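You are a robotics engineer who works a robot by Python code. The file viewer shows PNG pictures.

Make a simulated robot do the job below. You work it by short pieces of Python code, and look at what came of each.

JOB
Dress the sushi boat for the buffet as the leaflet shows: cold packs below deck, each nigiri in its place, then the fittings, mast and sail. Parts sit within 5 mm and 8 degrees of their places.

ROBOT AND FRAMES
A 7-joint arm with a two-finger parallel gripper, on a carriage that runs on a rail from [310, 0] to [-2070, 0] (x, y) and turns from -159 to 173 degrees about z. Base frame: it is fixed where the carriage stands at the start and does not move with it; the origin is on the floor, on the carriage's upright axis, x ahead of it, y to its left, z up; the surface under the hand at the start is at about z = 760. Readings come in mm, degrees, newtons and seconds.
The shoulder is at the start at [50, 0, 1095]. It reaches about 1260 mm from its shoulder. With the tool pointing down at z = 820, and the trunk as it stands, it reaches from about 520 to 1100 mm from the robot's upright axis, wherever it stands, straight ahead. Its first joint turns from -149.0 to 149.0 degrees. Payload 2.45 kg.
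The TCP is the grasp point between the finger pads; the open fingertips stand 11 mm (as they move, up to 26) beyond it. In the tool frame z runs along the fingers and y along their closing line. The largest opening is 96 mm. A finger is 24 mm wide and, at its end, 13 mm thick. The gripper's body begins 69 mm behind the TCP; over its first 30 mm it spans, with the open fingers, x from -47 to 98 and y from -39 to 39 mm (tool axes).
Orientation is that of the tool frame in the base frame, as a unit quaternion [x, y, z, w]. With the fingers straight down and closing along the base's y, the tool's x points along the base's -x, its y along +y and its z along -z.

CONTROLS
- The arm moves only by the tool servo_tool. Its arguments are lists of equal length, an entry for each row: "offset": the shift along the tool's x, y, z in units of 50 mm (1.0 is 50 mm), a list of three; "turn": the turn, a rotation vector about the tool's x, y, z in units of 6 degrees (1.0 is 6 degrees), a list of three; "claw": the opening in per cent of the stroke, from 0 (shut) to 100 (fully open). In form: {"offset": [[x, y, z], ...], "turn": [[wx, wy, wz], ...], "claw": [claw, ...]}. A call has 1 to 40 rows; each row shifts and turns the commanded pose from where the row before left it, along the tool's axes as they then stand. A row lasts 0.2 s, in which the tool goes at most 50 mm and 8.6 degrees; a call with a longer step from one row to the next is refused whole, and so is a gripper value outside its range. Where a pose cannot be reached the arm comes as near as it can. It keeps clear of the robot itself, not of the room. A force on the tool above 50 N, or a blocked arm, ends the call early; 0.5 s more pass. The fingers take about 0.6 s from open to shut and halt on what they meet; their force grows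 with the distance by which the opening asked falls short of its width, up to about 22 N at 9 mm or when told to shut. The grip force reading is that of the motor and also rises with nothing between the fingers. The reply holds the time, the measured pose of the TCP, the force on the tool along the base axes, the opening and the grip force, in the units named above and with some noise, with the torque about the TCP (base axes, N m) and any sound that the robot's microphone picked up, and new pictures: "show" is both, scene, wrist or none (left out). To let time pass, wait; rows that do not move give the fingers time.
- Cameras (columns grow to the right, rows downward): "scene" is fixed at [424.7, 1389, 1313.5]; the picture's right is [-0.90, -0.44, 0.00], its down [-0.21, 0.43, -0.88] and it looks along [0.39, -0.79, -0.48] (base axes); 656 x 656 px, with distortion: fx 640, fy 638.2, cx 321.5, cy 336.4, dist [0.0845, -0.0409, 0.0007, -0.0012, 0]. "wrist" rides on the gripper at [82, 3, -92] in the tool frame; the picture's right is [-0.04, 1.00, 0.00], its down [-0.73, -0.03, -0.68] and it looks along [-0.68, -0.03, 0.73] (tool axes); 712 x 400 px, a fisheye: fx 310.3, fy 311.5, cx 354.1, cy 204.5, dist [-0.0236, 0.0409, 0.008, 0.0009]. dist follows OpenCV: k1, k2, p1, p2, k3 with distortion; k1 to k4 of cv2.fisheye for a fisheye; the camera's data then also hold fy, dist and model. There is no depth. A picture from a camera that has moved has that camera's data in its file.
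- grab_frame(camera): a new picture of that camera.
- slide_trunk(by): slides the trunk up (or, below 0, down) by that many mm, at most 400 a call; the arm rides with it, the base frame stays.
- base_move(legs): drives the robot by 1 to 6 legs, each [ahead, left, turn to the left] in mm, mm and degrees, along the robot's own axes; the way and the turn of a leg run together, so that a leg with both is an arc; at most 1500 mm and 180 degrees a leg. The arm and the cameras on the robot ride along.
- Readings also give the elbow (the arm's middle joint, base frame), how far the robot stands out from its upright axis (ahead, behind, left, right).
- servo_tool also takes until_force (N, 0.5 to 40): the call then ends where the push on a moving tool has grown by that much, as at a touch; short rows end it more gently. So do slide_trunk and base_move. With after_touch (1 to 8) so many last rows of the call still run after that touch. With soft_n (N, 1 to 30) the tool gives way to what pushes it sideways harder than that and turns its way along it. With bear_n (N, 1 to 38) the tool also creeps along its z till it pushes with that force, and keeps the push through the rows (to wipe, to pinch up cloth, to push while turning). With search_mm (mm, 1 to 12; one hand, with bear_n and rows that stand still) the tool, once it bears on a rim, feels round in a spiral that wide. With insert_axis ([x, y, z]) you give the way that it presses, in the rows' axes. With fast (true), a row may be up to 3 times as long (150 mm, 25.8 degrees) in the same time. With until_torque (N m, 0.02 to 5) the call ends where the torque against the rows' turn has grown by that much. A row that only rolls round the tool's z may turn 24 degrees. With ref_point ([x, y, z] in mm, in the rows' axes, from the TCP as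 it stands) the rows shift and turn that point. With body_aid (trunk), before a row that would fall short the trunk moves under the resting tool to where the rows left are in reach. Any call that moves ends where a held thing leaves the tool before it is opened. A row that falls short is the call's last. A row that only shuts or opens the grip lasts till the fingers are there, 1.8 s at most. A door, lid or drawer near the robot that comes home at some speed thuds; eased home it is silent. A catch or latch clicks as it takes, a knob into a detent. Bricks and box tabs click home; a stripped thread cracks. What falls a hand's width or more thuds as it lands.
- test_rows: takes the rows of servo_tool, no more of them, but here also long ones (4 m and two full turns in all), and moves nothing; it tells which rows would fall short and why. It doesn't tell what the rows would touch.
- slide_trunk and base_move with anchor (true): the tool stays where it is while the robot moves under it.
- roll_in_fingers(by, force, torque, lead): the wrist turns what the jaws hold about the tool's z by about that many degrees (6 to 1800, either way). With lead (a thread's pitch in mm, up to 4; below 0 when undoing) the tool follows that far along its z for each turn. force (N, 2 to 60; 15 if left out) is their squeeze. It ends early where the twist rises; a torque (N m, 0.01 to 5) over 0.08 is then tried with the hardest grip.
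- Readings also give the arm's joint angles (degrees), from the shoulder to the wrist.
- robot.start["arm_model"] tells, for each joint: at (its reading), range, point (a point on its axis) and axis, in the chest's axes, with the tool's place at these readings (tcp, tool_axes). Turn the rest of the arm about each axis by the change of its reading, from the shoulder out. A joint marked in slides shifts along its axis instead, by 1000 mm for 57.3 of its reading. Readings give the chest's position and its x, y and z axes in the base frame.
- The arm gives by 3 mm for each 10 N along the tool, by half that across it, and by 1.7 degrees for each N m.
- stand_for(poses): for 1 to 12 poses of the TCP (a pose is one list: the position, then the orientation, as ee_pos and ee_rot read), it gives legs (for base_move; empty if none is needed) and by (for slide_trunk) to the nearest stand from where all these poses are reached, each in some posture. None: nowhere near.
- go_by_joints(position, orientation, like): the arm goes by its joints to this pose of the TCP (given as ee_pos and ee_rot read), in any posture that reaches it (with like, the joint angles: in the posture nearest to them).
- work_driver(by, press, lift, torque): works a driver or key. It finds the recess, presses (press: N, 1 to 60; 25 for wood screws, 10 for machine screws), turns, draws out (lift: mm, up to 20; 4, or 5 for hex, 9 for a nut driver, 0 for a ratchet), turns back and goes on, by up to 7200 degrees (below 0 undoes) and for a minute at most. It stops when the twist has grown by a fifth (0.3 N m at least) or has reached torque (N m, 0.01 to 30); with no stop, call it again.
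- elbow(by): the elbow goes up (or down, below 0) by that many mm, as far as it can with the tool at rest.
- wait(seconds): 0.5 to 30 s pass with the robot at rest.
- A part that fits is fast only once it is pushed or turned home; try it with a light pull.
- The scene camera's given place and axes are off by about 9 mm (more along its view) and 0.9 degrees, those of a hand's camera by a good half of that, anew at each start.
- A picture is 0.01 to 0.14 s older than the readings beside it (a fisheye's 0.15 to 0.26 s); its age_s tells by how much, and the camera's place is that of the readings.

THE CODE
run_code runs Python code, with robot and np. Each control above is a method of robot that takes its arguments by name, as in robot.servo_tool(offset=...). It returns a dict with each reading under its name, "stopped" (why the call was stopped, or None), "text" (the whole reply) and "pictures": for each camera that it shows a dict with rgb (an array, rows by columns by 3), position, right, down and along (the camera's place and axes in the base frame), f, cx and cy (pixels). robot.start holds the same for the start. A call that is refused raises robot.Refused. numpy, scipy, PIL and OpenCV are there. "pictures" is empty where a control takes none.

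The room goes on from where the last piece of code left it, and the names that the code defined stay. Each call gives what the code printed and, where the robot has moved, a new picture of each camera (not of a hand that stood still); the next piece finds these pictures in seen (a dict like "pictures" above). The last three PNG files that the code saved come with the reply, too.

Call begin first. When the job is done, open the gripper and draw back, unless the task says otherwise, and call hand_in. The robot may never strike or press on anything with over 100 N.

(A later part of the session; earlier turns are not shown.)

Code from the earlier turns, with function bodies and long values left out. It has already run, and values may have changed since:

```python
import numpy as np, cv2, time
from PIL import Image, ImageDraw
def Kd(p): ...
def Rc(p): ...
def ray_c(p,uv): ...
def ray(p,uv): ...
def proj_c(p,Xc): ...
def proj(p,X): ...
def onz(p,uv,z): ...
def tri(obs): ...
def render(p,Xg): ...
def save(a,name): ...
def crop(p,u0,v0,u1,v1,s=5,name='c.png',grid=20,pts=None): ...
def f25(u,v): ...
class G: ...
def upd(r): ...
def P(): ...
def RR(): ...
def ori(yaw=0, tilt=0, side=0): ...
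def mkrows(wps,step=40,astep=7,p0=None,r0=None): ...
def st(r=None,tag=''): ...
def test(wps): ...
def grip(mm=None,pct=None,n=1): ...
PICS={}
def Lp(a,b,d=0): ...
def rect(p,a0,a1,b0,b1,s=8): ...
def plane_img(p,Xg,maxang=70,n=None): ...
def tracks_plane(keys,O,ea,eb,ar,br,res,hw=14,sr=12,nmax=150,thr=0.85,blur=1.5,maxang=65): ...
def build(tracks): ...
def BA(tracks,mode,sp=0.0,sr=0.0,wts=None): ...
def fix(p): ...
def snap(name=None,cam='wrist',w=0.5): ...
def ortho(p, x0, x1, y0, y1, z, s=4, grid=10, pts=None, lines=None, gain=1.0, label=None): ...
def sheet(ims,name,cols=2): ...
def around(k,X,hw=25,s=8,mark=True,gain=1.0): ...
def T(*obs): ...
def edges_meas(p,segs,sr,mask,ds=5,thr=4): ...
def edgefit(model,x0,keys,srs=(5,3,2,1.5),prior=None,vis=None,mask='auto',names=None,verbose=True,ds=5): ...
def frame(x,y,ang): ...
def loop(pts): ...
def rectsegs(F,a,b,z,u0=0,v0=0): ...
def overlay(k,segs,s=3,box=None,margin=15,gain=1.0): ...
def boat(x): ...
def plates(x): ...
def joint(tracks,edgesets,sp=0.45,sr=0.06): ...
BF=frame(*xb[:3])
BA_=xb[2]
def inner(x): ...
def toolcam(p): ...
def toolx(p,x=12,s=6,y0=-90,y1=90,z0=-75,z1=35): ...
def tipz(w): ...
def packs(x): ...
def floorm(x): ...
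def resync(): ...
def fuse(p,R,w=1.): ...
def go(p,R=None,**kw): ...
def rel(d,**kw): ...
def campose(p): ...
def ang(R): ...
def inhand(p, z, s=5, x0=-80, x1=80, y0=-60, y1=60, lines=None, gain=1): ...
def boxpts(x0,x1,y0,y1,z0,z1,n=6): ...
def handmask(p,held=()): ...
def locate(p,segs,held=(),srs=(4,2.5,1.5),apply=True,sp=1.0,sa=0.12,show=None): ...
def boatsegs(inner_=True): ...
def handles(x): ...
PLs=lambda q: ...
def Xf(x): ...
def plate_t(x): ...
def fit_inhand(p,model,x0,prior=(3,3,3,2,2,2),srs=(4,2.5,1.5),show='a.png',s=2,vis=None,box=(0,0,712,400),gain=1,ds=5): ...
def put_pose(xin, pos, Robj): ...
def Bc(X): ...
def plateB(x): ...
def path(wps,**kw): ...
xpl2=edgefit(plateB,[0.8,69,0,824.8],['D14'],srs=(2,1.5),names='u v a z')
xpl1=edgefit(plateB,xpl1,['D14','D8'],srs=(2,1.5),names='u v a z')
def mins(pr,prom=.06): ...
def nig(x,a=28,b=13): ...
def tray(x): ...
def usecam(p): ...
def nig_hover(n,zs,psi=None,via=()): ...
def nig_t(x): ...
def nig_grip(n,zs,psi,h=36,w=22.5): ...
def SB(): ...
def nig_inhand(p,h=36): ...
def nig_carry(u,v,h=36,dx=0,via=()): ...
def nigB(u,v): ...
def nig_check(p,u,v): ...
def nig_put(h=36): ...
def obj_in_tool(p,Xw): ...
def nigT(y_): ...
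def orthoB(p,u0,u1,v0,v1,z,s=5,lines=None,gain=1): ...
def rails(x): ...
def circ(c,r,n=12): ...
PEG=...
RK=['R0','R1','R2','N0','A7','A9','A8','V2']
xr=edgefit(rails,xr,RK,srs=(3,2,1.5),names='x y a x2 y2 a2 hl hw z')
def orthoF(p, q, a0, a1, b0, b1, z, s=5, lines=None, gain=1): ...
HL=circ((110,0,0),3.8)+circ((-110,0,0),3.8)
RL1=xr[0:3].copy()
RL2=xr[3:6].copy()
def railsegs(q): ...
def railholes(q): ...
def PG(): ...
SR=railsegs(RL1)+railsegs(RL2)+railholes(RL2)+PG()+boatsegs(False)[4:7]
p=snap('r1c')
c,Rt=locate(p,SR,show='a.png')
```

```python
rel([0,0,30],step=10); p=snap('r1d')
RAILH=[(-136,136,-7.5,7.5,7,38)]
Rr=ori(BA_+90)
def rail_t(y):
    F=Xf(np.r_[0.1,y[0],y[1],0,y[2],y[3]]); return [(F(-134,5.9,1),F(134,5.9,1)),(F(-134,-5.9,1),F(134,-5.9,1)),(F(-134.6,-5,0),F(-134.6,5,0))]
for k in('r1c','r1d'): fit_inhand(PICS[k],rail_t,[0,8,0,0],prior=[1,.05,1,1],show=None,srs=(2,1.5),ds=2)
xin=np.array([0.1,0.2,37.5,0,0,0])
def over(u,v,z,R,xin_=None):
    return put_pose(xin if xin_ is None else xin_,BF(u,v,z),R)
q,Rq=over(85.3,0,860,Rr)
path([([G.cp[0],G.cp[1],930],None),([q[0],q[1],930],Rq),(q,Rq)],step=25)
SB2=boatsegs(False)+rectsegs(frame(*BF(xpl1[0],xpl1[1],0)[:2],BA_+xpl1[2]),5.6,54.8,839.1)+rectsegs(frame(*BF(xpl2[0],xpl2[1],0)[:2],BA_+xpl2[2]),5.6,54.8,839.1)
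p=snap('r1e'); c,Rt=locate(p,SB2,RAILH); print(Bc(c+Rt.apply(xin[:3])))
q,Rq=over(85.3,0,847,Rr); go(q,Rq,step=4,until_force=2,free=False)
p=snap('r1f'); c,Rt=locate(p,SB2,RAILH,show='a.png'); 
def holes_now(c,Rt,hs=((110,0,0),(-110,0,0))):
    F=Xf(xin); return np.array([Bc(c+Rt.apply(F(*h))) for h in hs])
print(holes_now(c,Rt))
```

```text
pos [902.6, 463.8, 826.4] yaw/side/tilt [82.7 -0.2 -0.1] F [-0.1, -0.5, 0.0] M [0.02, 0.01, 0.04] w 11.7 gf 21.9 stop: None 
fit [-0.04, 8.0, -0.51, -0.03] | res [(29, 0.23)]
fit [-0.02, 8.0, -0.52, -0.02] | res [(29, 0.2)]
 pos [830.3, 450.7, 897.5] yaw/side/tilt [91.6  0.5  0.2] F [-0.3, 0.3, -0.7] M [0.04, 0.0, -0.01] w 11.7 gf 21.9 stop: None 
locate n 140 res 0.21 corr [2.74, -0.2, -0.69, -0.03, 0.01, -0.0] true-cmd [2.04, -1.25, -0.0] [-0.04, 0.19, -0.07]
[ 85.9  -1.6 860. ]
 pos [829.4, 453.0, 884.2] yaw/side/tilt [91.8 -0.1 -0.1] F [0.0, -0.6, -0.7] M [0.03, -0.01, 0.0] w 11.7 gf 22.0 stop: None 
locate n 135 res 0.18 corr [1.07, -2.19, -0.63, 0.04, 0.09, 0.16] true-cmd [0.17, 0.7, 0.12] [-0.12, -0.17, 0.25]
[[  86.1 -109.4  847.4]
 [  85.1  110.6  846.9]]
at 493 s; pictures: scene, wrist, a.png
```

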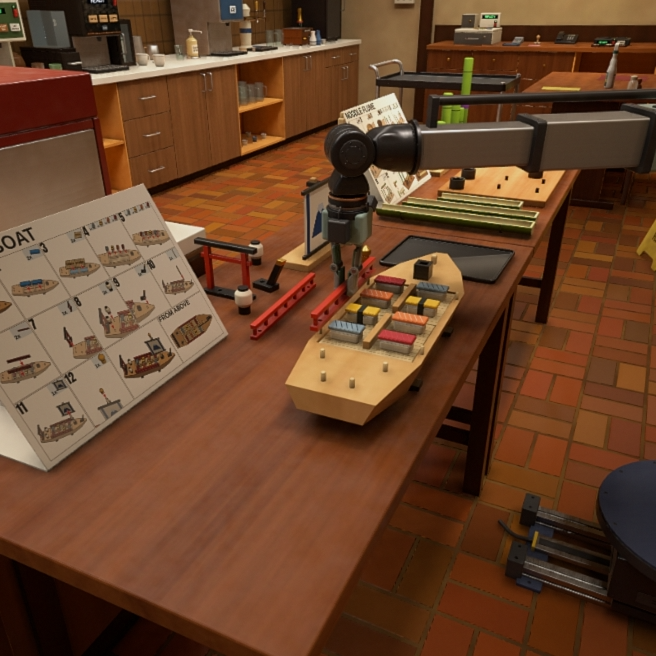

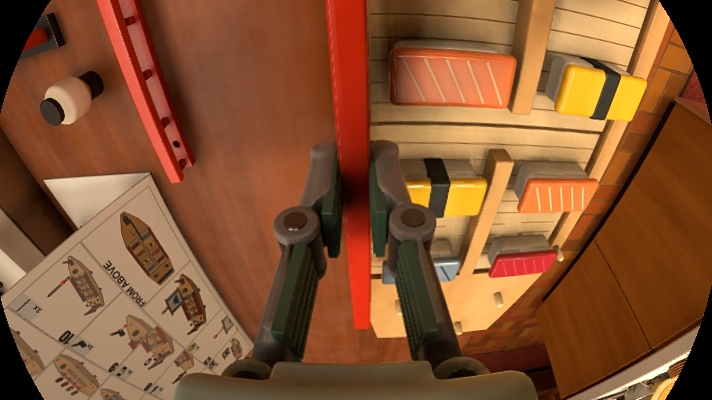

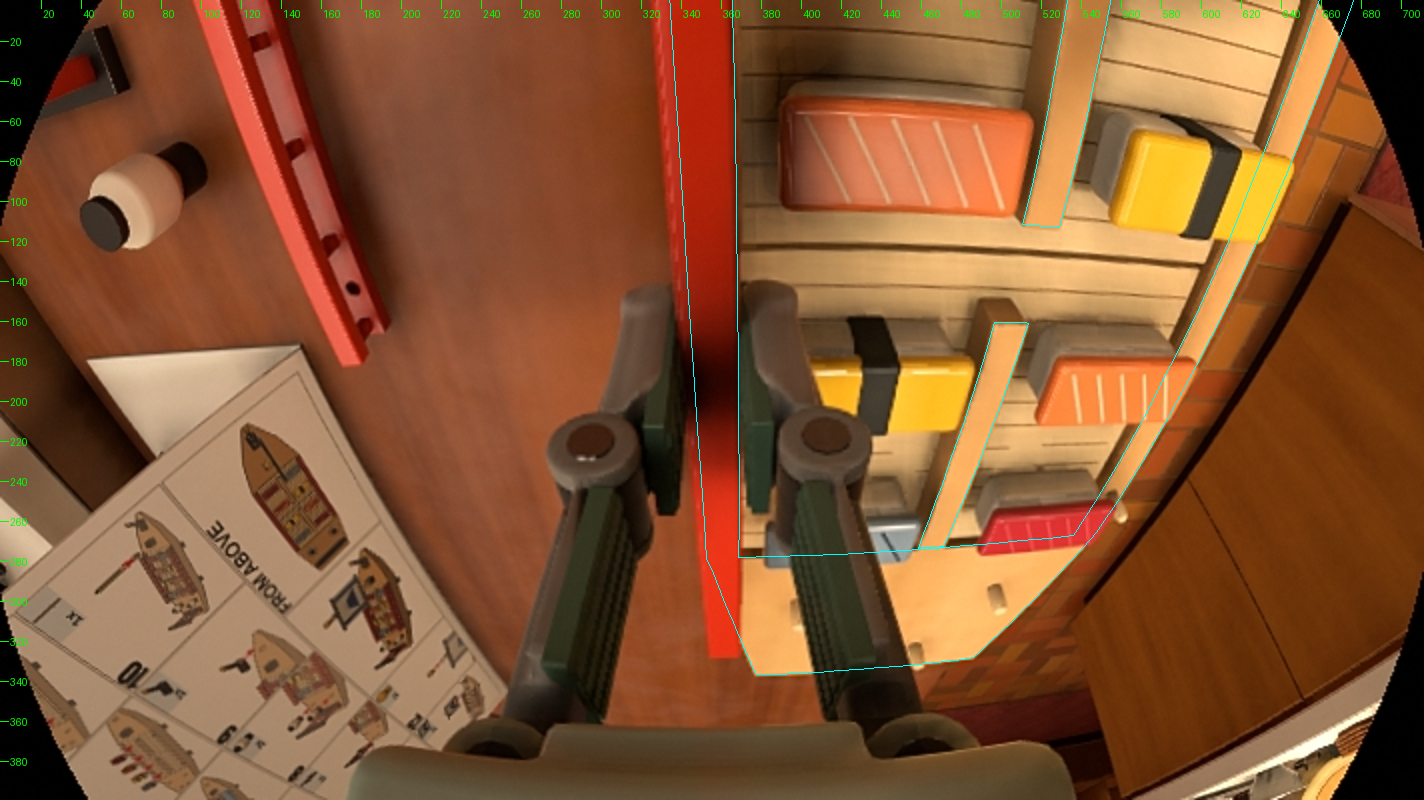

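```python
q,Rq=over(85.3,0,845.5,Rr); go(q,Rq,step=1,until_force=2,free=False)
p=snap('r1g'); c,Rt=locate(p,SB2,RAILH); print(holes_now(c,Rt))
h=holes_now(c,Rt)
if np.abs(h[:,0]-85.3).max()<1.3 and abs(h[:,1].mean())<1.2:
    r=rel([0,0,-18],step=1.2,until_force=2.5,free=False)
    p=snap('r1h'); c,Rt=locate(p,SB2,RAILH); print(holes_now(c,Rt)); st()
```

```text
pos [829.1, 451.7, 882.8] yaw/side/tilt [91.8 -0.2 -0. ] F [0.1, 0.0, -1.0] M [0.01, -0.06, 0.02] w 11.7 gf 21.7 stop: None 
locate n 133 res 0.21 corr [1.56, -0.83, 0.95, -0.01, 0.12, 0.04] true-cmd [0.43, -0.27, -0.56] [0.0, -0.0, 0.2]
[[  86.1 -110.3  844.9]
 [  85.4  109.7  844.9]]
 pos [830.9, 453.2, 871.1] yaw/side/tilt [91.8 -0.1 -0.1] F [-0.3, -0.6, -1.6] M [-0.02, -0.01, -0.01] w 11.7 gf 21.9 stop: stopped in row 12: the force on the tool changed by as much as was asked; the commanded pose now lies on the row's line, as far along as the tool got 
locate n 132 res 0.25 corr [0.93, -1.42, -0.54, -0.05, 0.12, 0.17] true-cmd [1.59, -2.45, 0.31] [0.02, -0.09, 0.21]
[[  86.6 -110.6  834. ]
 [  85.6  109.4  833.8]]
 pos [830.9, 453.2, 871.3] yaw/side/tilt [91.8 -0.1 -0.1] F [-0.5, -0.3, -0.8] M [0.01, 0.01, 0.01] w 11.7 gf 21.8 stop: None
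at 498 s; pictures: scene, wrist
```

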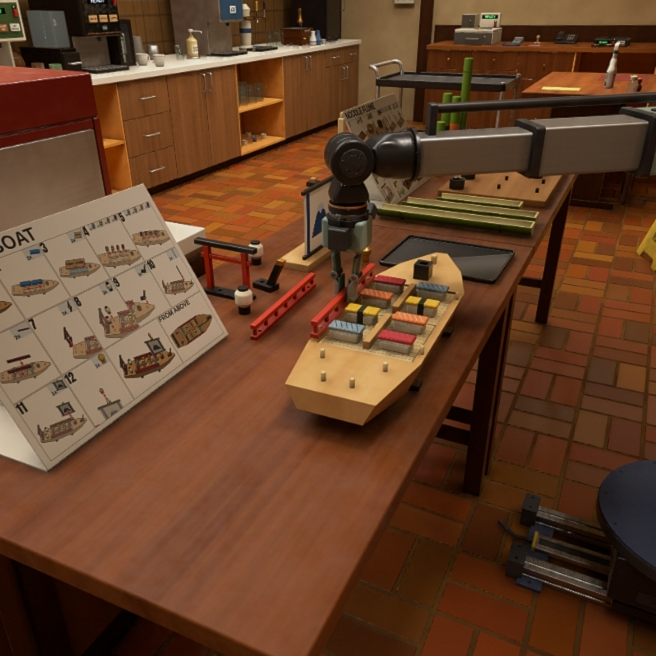

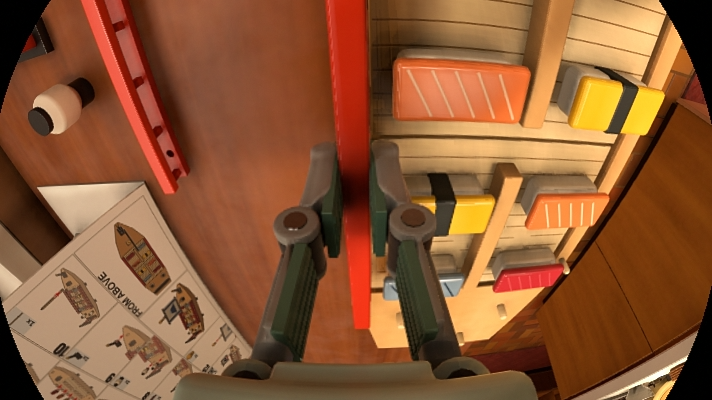

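```python
r=rel([-0.5,0.3,-6.5],step=1.0,until_force=5,free=False)
p=snap('r1i'); c,Rt=locate(p,SB2,RAILH); print(holes_now(c,Rt)); st()
fit_inhand(p,rail_t,[0,8,0,0],prior=[1,.05,1,1],show=None,srs=(3,2,1.5),ds=2)
```

```text
!! lands off [-3.1  2.   2.7] [ 0.1 -0.1 -0.2]
 pos [828.9, 453.0, 867.6] yaw/side/tilt [91.8 -0.2  0.1] F [1.1, -1.3, 4.5] M [-0.02, 0.0, -0.03] w 11.7 gf 22.2 stop: None 
locate n 135 res 0.26 corr [1.95, -1.49, -0.34, -0.03, 0.15, 0.13] true-cmd [-0.08, 0.06, 2.73] [0.03, 0.01, -0.03]
[[  85.9 -110.2  830.2]
 [  85.   109.8  830.1]]
 pos [828.9, 453.0, 867.6] yaw/side/tilt [91.8 -0.2  0.1] F [1.5, -1.2, 5.4] M [-0.03, -0.02, 0.01] w 11.7 gf 22.0 stop: None 
fit [0.03, 8.0, -0.5, -0.04] | res [(29, 0.21)]
at 500 s; pictures: scene, wrist
```

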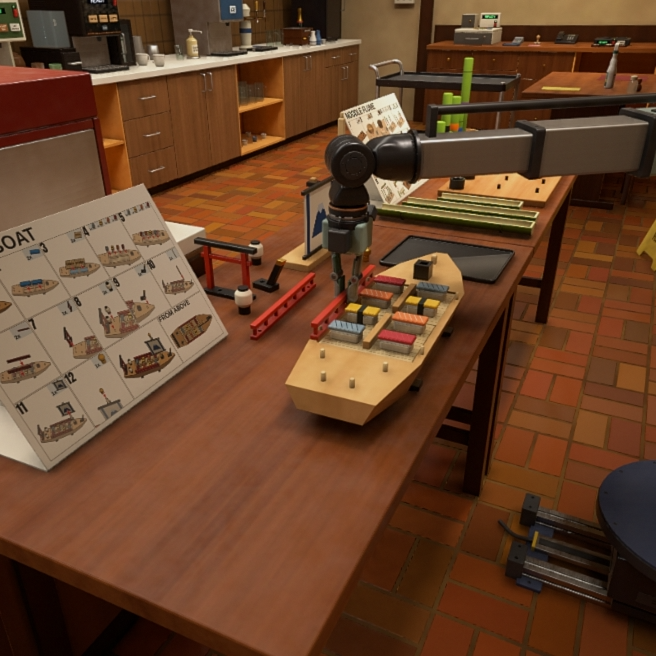

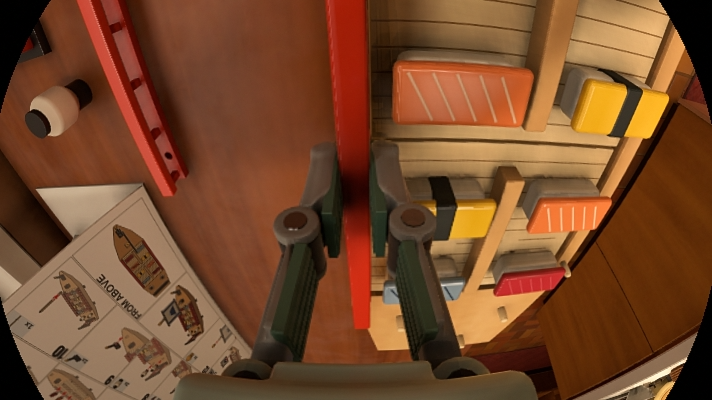

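```python
rel([0,0,1.8],quiet=True,free=False); grip(24); rel([0,0,60],step=12)
resync()
sheet([ortho(k,1020,1230,150,460,770,2.8,10,gain=1.5) for k in ('R0','R2','R3','N0')],'a.png',2)
sheet([ortho(k,1020,1230,150,460,872,2.8,10,gain=1.5) for k in ('R0','R2','R3','N0')],'b.png',2)
```

```text
!! lands off [-3.   1.9 -1.8] [ 0.1 -0.1 -0.2]
grip pos [828.9, 453.0, 867.6] yaw/side/tilt [91.8 -0.2 -0. ] F [0.7, 0.6, -0.1] M [0.0, 0.01, -0.01] w 24.4 gf 0.1 stop: None 
 pos [829.6, 451.4, 927.3] yaw/side/tilt [91.8 -0.2 -0. ] F [0.4, -0.1, 0.0] M [0.0, 0.01, 0.0] w 24.4 gf 0.0 stop: None
at 503 s; pictures: scene, wrist, a.png, b.png
```

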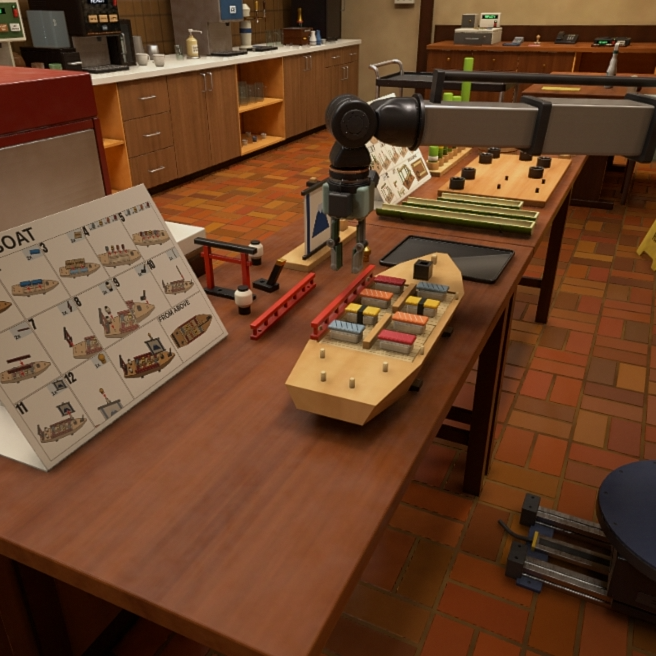

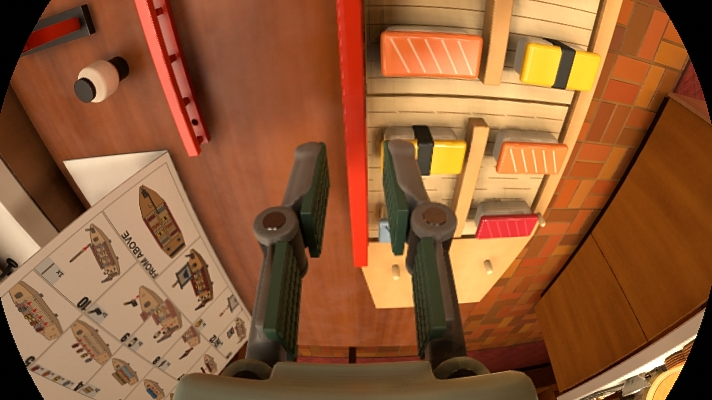

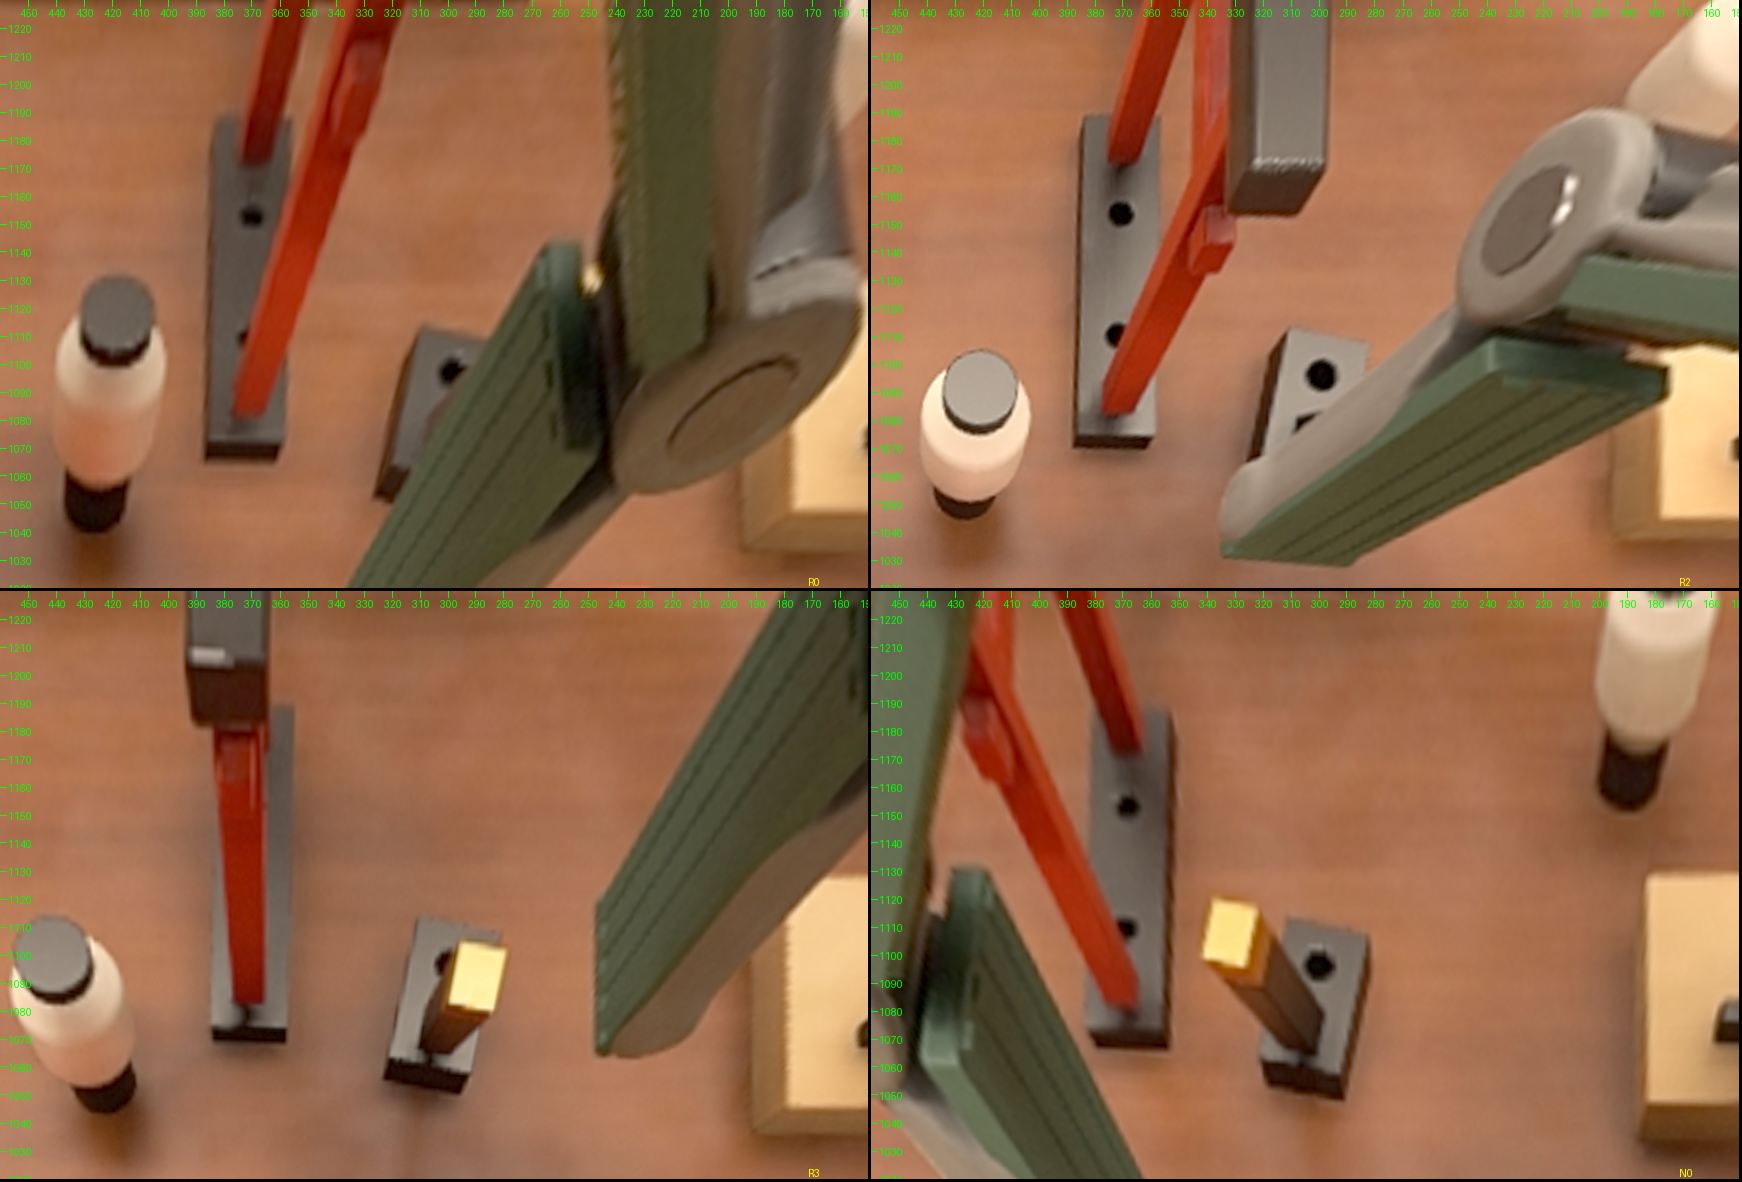

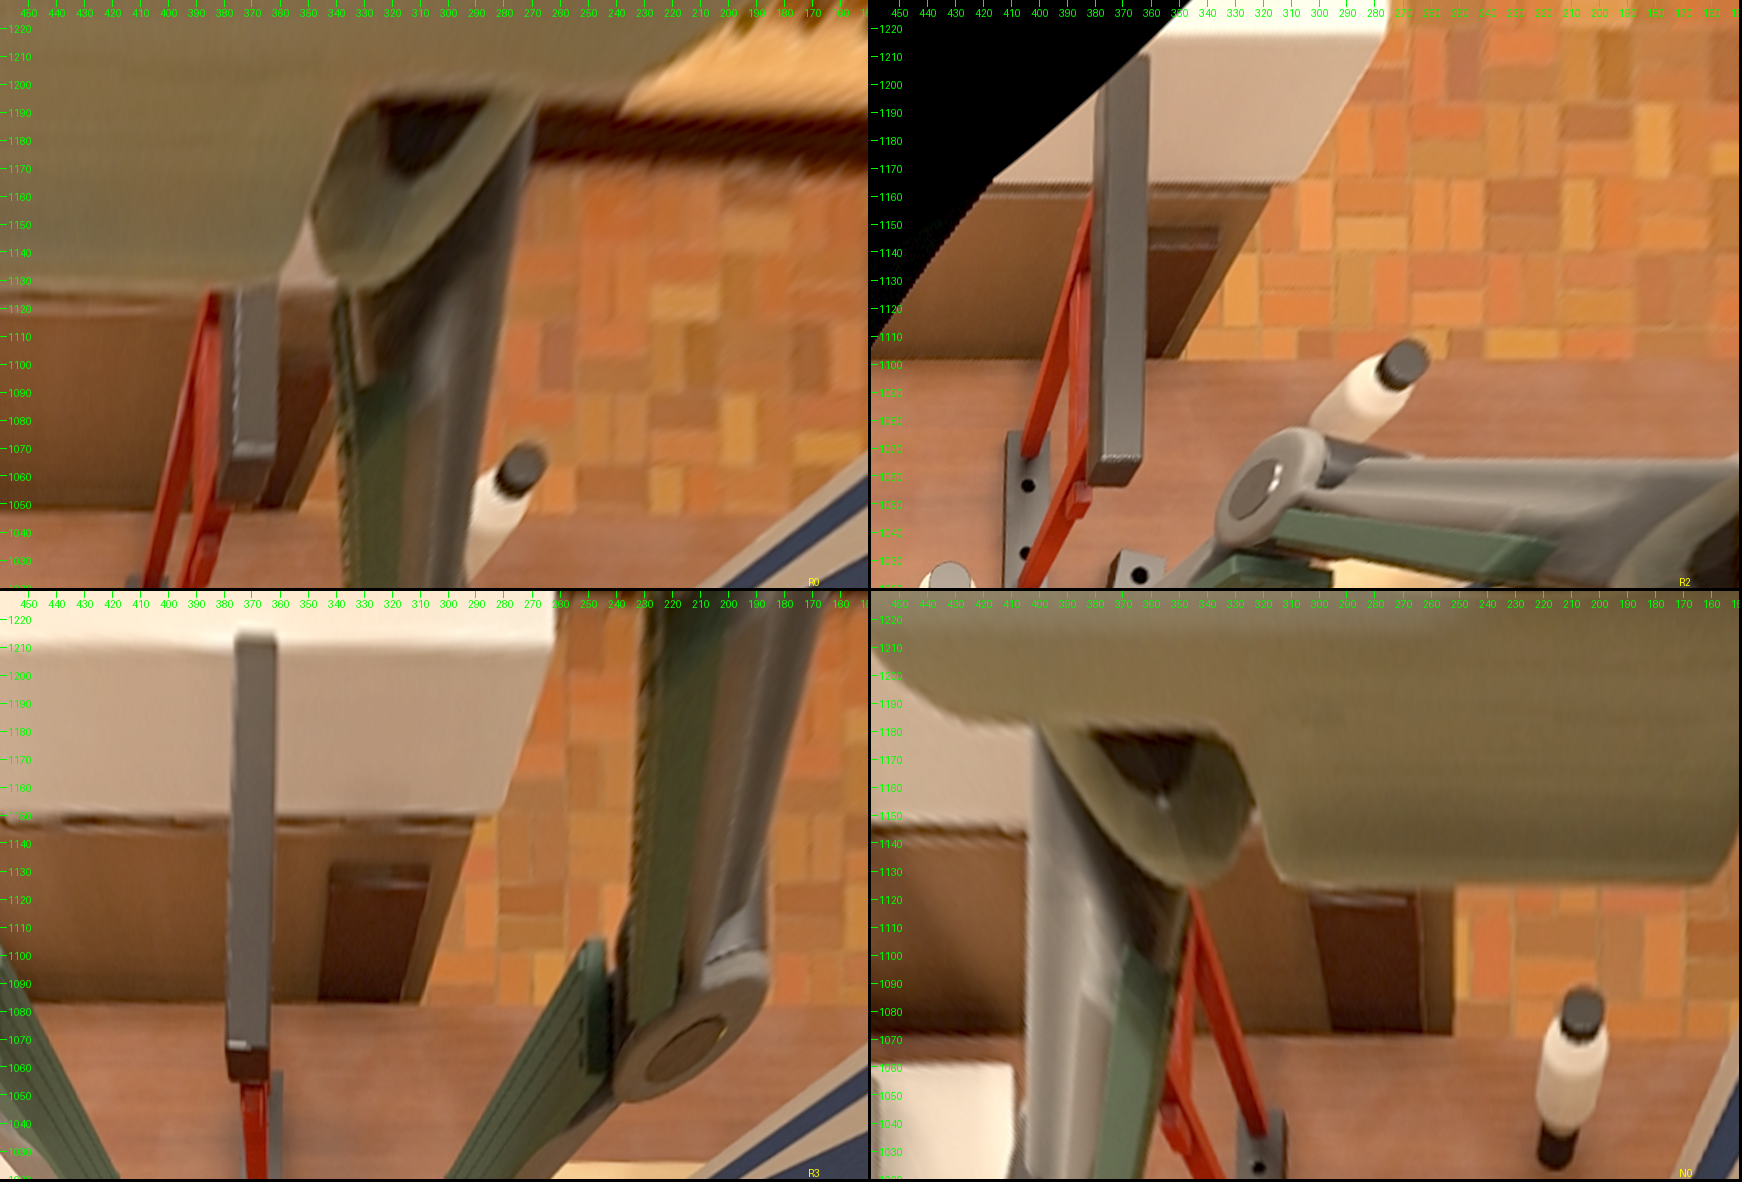

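```python
G.claw=34/96*100
path([([RL2[0],RL2[1],930],ori(RL2[2])),([RL2[0],RL2[1],825],None)],step=25)
def torii(x):
    F=frame(*x[:3]); return rectsegs(F,x[3],x[4],x[5])+circ(F(22,0,x[5]),4.2,8)+circ(F(-22,0,x[5]),4.2,8)
xto=edgefit(torii,[1132,370,-1.3,58,13,768],['R0','R2','N0','r1a','r1f'],srs=(3,2,1.5),ds=3,names='x y a hl hw z')
SR2=railsegs(RL2)+torii(xto)+boatsegs(False)[4:7]
p=snap('r2a'); locate(p,SR2)
go([RL2[0],RL2[1],797.5],ori(RL2[2]),step=6,until_force=3,free=False)
grip(16); grip(0)
p=snap('r2c'); c,Rt=locate(p,SR2,show='a.png'); st()
print('rail in tool',Rt.inv().apply(np.r_[RL2[:2],789.5]-c))
fit_inhand(p,rail_t,[0,8,0,0],prior=[1,.05,1,1],show=None,srs=(3,2,1.5),ds=2)
```

```text
pos [991.8, 383.3, 824.6] yaw/side/tilt [92.8  0.  -0. ] F [0.1, 0.5, -0.4] M [0.0, -0.01, -0.01] w 33.6 gf 0.1 stop: None 
fit {'x': 1134.23, 'y': 370.2, 'a': -1.21, 'hl': 57.75, 'hw': 14.03, 'z': 767.28} | res [(45, 0.79), (72, 0.18), (44, 0.11), (30, 0.15), (14, 0.81)]
locate n 150 res 0.19 corr [0.29, -0.93, -0.46, -0.02, 0.06, -0.02] true-cmd [0.7, -1.79, -0.98] [-0.02, -0.01, 0.06]
 pos [990.2, 384.4, 799.5] yaw/side/tilt [92.8  0.  -0. ] F [0.0, 0.0, 0.1] M [-0.04, 0.02, 0.02] w 33.6 gf 0.0 stop: None 
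grip pos [990.3, 384.5, 799.4] yaw/side/tilt [92.8  0.  -0. ] F [0.3, 0.5, -0.1] M [-0.01, 0.02, 0.0] w 15.6 gf 0.0 stop: None 
grip pos [990.3, 384.5, 799.5] yaw/side/tilt [92.8  0.  -0. ] F [-0.7, -0.1, 0.7] M [0.01, 0.0, 0.01] w 12.0 gf 22.0 stop: None 
locate n 126 res 0.23 corr [0.26, -0.7, -1.06, -0.09, -0.15, -0.07] true-cmd [-0.31, 0.64, 0.13] [0.01, -0.04, 0.01]
 pos [990.3, 384.5, 799.5] yaw/side/tilt [92.8  0.  -0. ] F [0.5, 0.8, -0.1] M [0.06, -0.04, 0.02] w 12.0 gf 22.2 stop: None 
rail in tool [ 0.7 -0.3  8.1]
fit [0.08, 8.0, 0.08, 0.11] | res [(30, 0.16)]
at 511 s; pictures: scene, wrist, a.png
```

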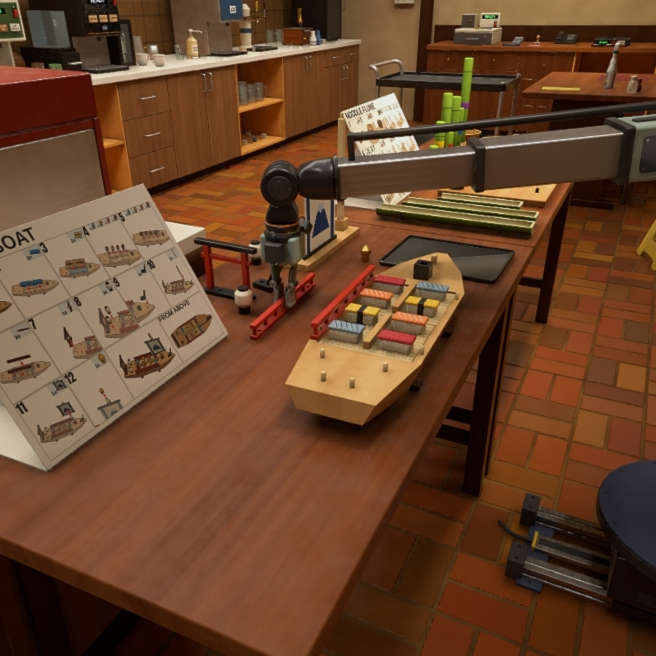

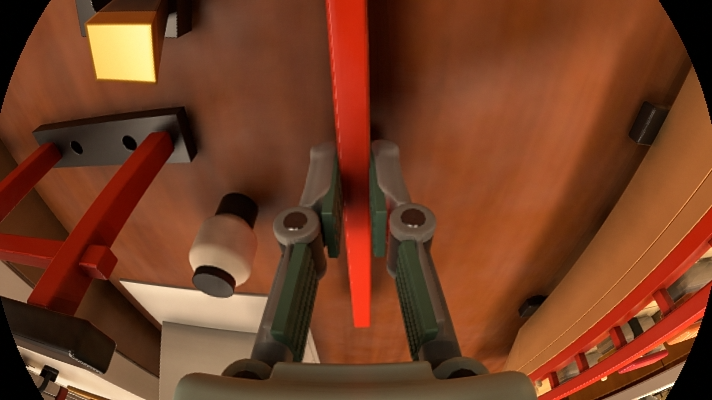

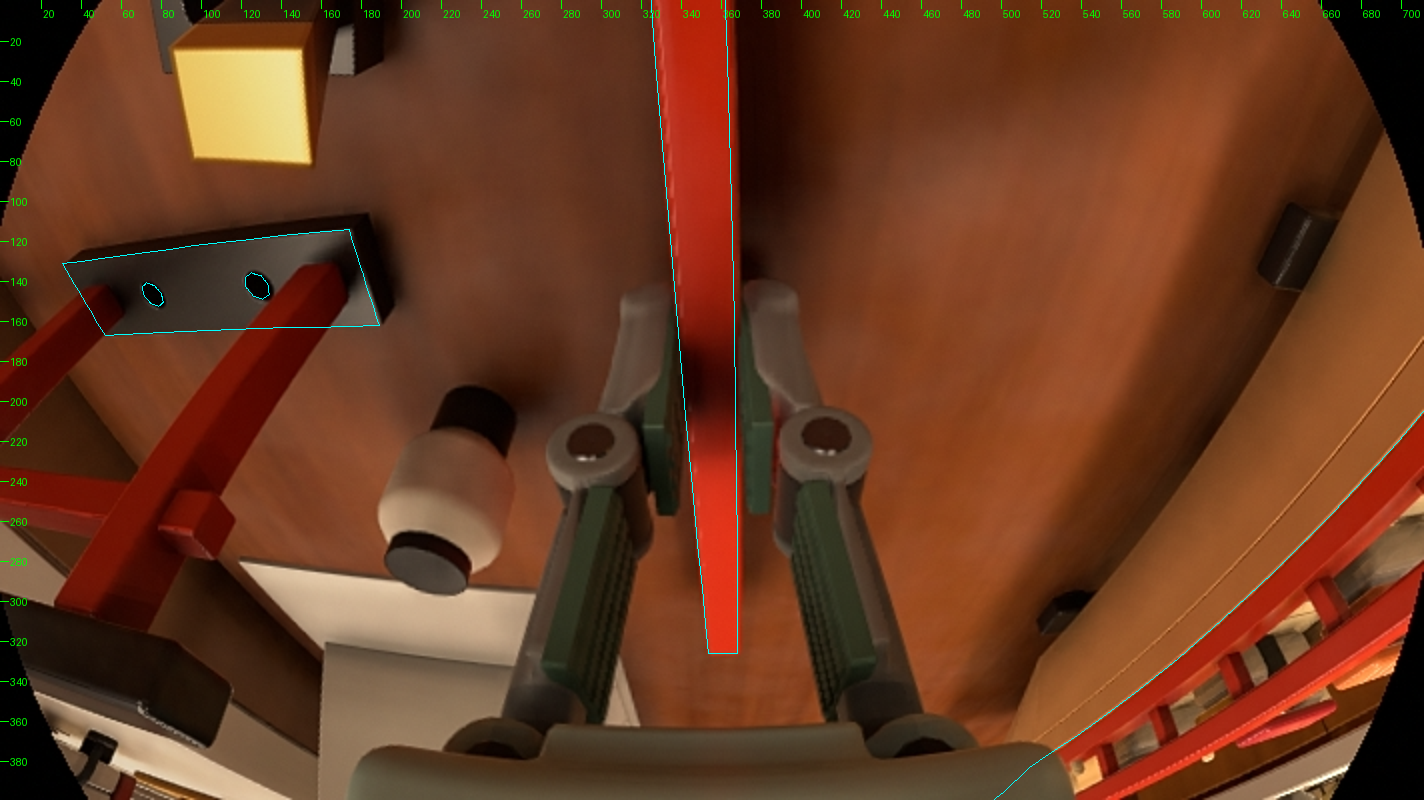

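```python
xin=np.array([0.9,0.15,37.6,0,0,0.1])
rel([0,0,30],step=10)
q,Rq=over(-85.3,0,860,Rr)
path([([G.cp[0],G.cp[1],935],None),([q[0],q[1],935],Rq),(q,Rq)],step=25)
p=snap('r2e'); c,Rt=locate(p,SB2,RAILH); print(holes_now(c,Rt))
q,Rq=over(-85.3,0,847.5,Rr); go(q,Rq,step=4,until_force=2.5,free=False)
p=snap('r2f'); c,Rt=locate(p,SB2,RAILH); print(holes_now(c,Rt))
q,Rq=over(-85.3,0,845.7,Rr); go(q,Rq,step=1,until_force=2.5,free=False)
p=snap('r2g'); c,Rt=locate(p,SB2,RAILH,show='b.png'); print(holes_now(c,Rt))
```

```text
pos [990.4, 384.5, 828.7] yaw/side/tilt [92.8  0.  -0. ] F [0.2, 0.1, -1.0] M [-0.01, 0.02, 0.0] w 12.0 gf 21.7 stop: None 
 pos [660.3, 449.3, 898.3] yaw/side/tilt [91.8 -0.   0.5] F [0.2, 0.6, 0.3] M [-0.01, 0.0, -0.03] w 12.0 gf 22.1 stop: None 
locate n 135 res 0.27 corr [-1.75, -2.64, 0.34, -0.11, -0.13, 0.02] true-cmd [-0.62, -1.89, 1.05] [-0.14, -0.08, -0.09]
[[ -87.  -109.5  861.1]
 [ -86.4  110.5  862.3]]
 pos [661.5, 448.8, 883.8] yaw/side/tilt [91.8 -0.2  0.1] F [0.6, 0.3, 0.2] M [0.0, 0.05, 0.03] w 12.0 gf 21.9 stop: None 
locate n 134 res 0.19 corr [-1.13, -1.07, 0.75, 0.04, -0.09, 0.05] true-cmd [0.43, 0.26, -1.33] [0.01, -0.26, -0.05]
[[ -84.8 -109.8  846.2]
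 [ -84.6  110.2  846.2]]
 pos [661.7, 448.9, 883.6] yaw/side/tilt [91.6  0.1 -0.2] F [-0.7, 0.8, 0.2] M [0.01, 0.01, -0.03] w 12.0 gf 21.8 stop: None 
locate n 135 res 0.22 corr [-1.11, -1.0, 0.45, -0.04, -0.11, 0.02] true-cmd [0.08, -0.2, 1.07] [-0.28, 0.19, -0.08]
[[ -85.5 -110.4  847.3]
 [ -85.2  109.6  846.3]]
at 520 s; pictures: scene, wrist, b.png
```

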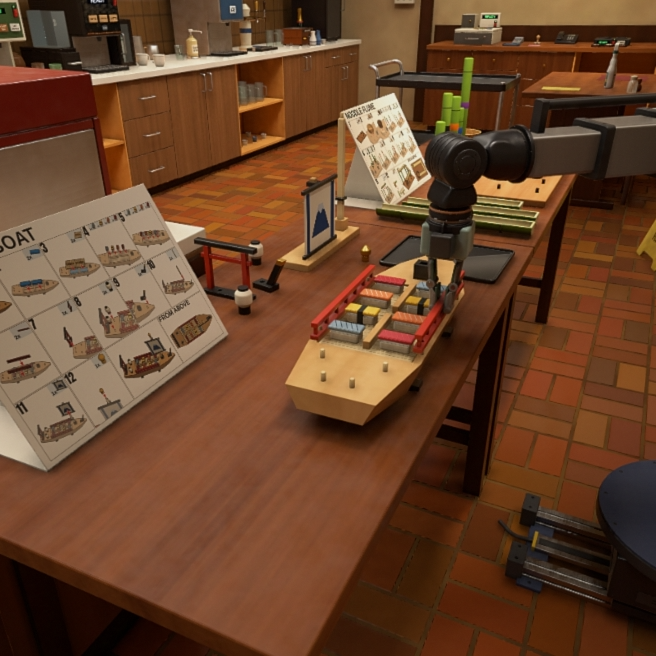

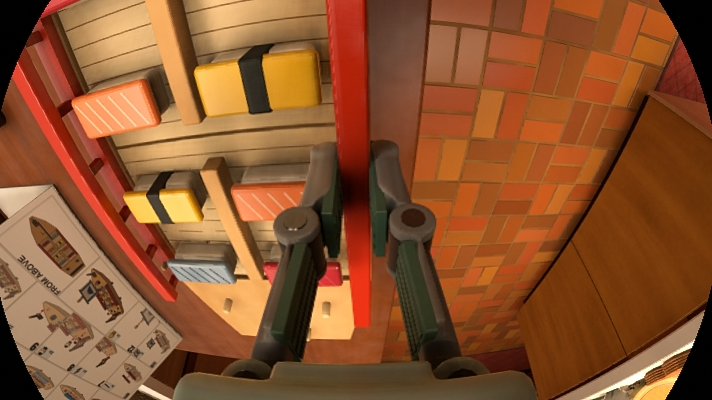

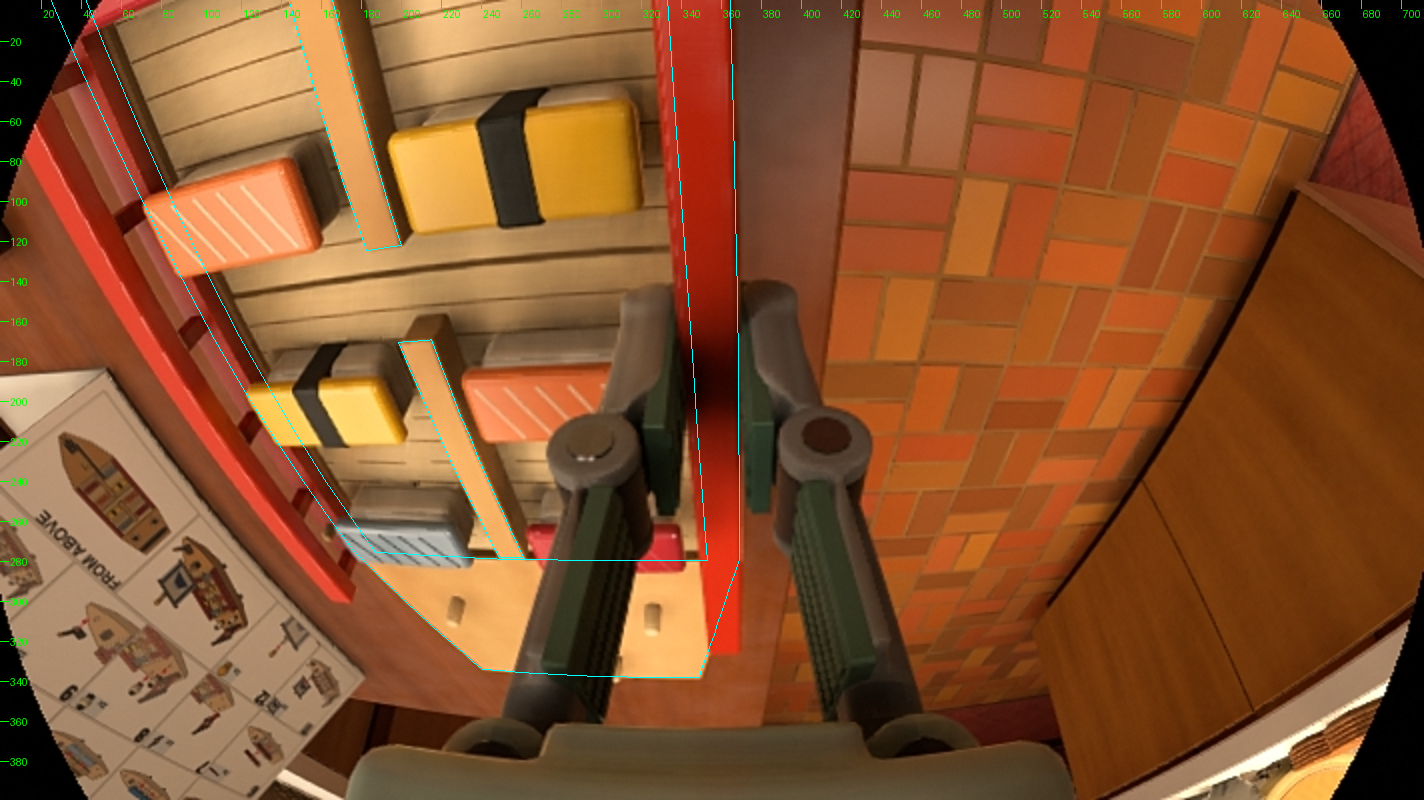

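```python
r=rel([0,0,-18.5],step=1.2,until_force=3.5,free=False)
p=snap('r2h'); c,Rt=locate(p,SB2,RAILH); h=holes_now(c,Rt); print(h); st()
fit_inhand(p,rail_t,[0,8,0,0],prior=[1,.05,1,1],show=None,srs=(3,2,1.5),ds=2)
```

```text
pos [660.5, 447.6, 868.7] yaw/side/tilt [91.6  0.2 -0.2] F [-1.0, 0.0, 0.1] M [0.05, 0.02, 0.01] w 12.0 gf 22.2 stop: stopped in row 14: the force on the tool changed by as much as was asked; the commanded pose now lies on the row's line, as far along as the tool got 
locate n 128 res 0.21 corr [0.4, -1.79, 0.64, -0.0, -0.16, 0.02] true-cmd [0.8, -0.51, 0.44] [0.06, 0.13, 0.16]
[[ -85.6 -109.9  831.9]
 [ -85.4  110.1  831.2]]
 pos [660.6, 447.4, 869.2] yaw/side/tilt [91.6  0.4 -0.2] F [-3.1, -0.5, -1.9] M [-0.02, 0.1, -0.01] w 12.0 gf 21.5 stop: None 
fit [0.08, 8.0, 0.18, 0.18] | res [(30, 0.21)]
at 524 s; pictures: scene, wrist
```

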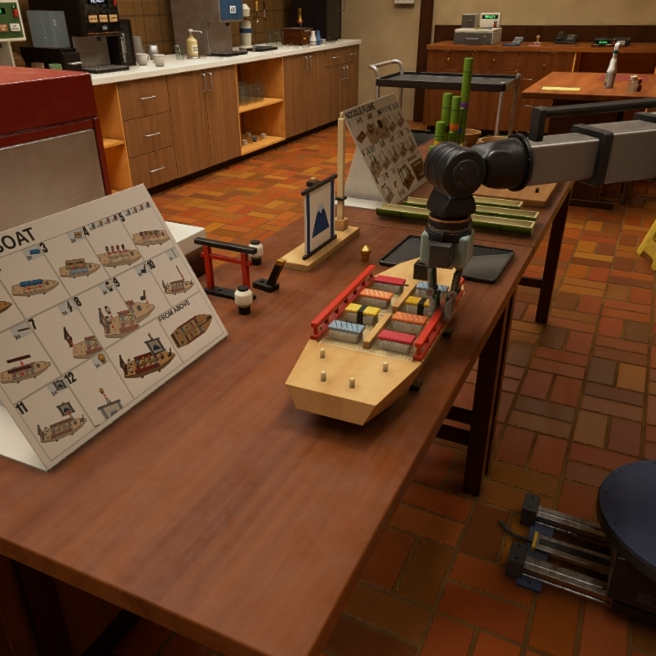

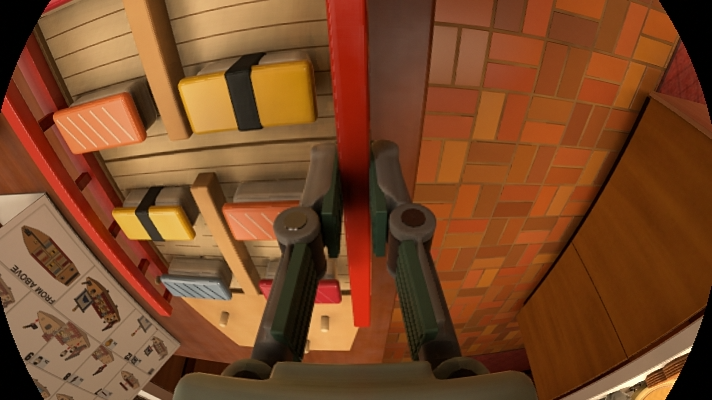

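```python
r=rel([-0.7,0,-2.6],step=0.8,until_force=4,free=False)
p=snap('r2i'); c,Rt=locate(p,SB2,RAILH,apply=False); print(holes_now(c,Rt)); st()
grip(24); rel([0,0,70],step=12); resync()
go(BF(-20,200,940),ori(0,-15)); grip(96); p=snap('V3'); locate(p,SB2)
def railB(y):
    return rectsegs(frame(*BF(y[0],y[1],0)[:2],BA_+90+y[2]),134.5,5.4,y[3])
for u in(85.3,-85.3): edgefit(railB,[u,0,0,859.3],['V3'],srs=(3,2,1.5),prior=[.3,2,1,3],names='u v a z')
ims=[]
for n,ks_ in [('lF',['A4','A5','A6','V3']),('lN',['A4','A5','A6','V3']),('tF',['A4','A5','A6','V3']),('tN',['A4','A5','A6','V3'])]:
    u,v=PEG[n]
    for k in ks_: ims.append(orthoB(k,int(u)-18,int(u)+18,v-18,v+18,844,10,circ((u,v,0),3.5)))
sheet(ims,'a.png',4)
```

```text
pos [661.4, 448.5, 867.2] yaw/side/tilt [91.8  0.2 -0.1] F [-1.0, 1.2, 2.8] M [0.2, 0.02, 0.0] w 12.0 gf 22.5 stop: None 
locate n 128 res 0.23 corr [-0.43, -1.73, -0.23, -0.05, -0.14, -0.07] true-cmd [-0.14, -1.18, 2.45] [0.11, -0.28, -0.09]
[[ -86.4 -111.   831.5]
 [ -85.9  109.   831.2]]
 pos [661.3, 448.5, 867.2] yaw/side/tilt [91.8  0.2 -0.1] F [0.4, 0.4, 3.9] M [0.1, -0.01, 0.03] w 12.0 gf 22.0 stop: None 
grip pos [661.4, 448.5, 867.2] yaw/side/tilt [91.8  0.1 -0.1] F [0.2, -0.1, 0.8] M [0.01, 0.02, 0.03] w 24.5 gf 0.0 stop: None 
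 pos [660.1, 448.0, 936.7] yaw/side/tilt [91.8  0.1 -0.1] F [-0.1, 0.4, -0.2] M [0.0, 0.01, 0.01] w 24.5 gf 0.0 stop: None 
 pos [720.3, 647.6, 940.4] yaw/side/tilt [  0.1   0.  -15.1] F [0.6, -0.9, -0.4] M [-0.04, 0.02, 0.0] w 24.5 gf 0.1 stop: None 
grip pos [720.2, 647.9, 940.5] yaw/side/tilt [  0.1   0.  -15.1] F [-0.9, 0.3, 0.1] M [-0.02, -0.02, -0.03] w 95.4 gf 0.1 stop: None 
locate n 258 res 0.25 corr [-0.19, -0.6, -0.45, -0.09, -0.22, 0.06] true-cmd [0.13, 1.89, -0.38] [-0.07, -0.24, -0.06]
fit {'u': 85.28, 'v': 0.51, 'a': 0.27, 'z': 859.39} | res [(27, 0.13)]
fit {'u': -84.72, 'v': -0.56, 'a': 0.16, 'z': 857.09} | res [(53, 0.4)]
at 533 s; pictures: scene, wrist, a.png
```

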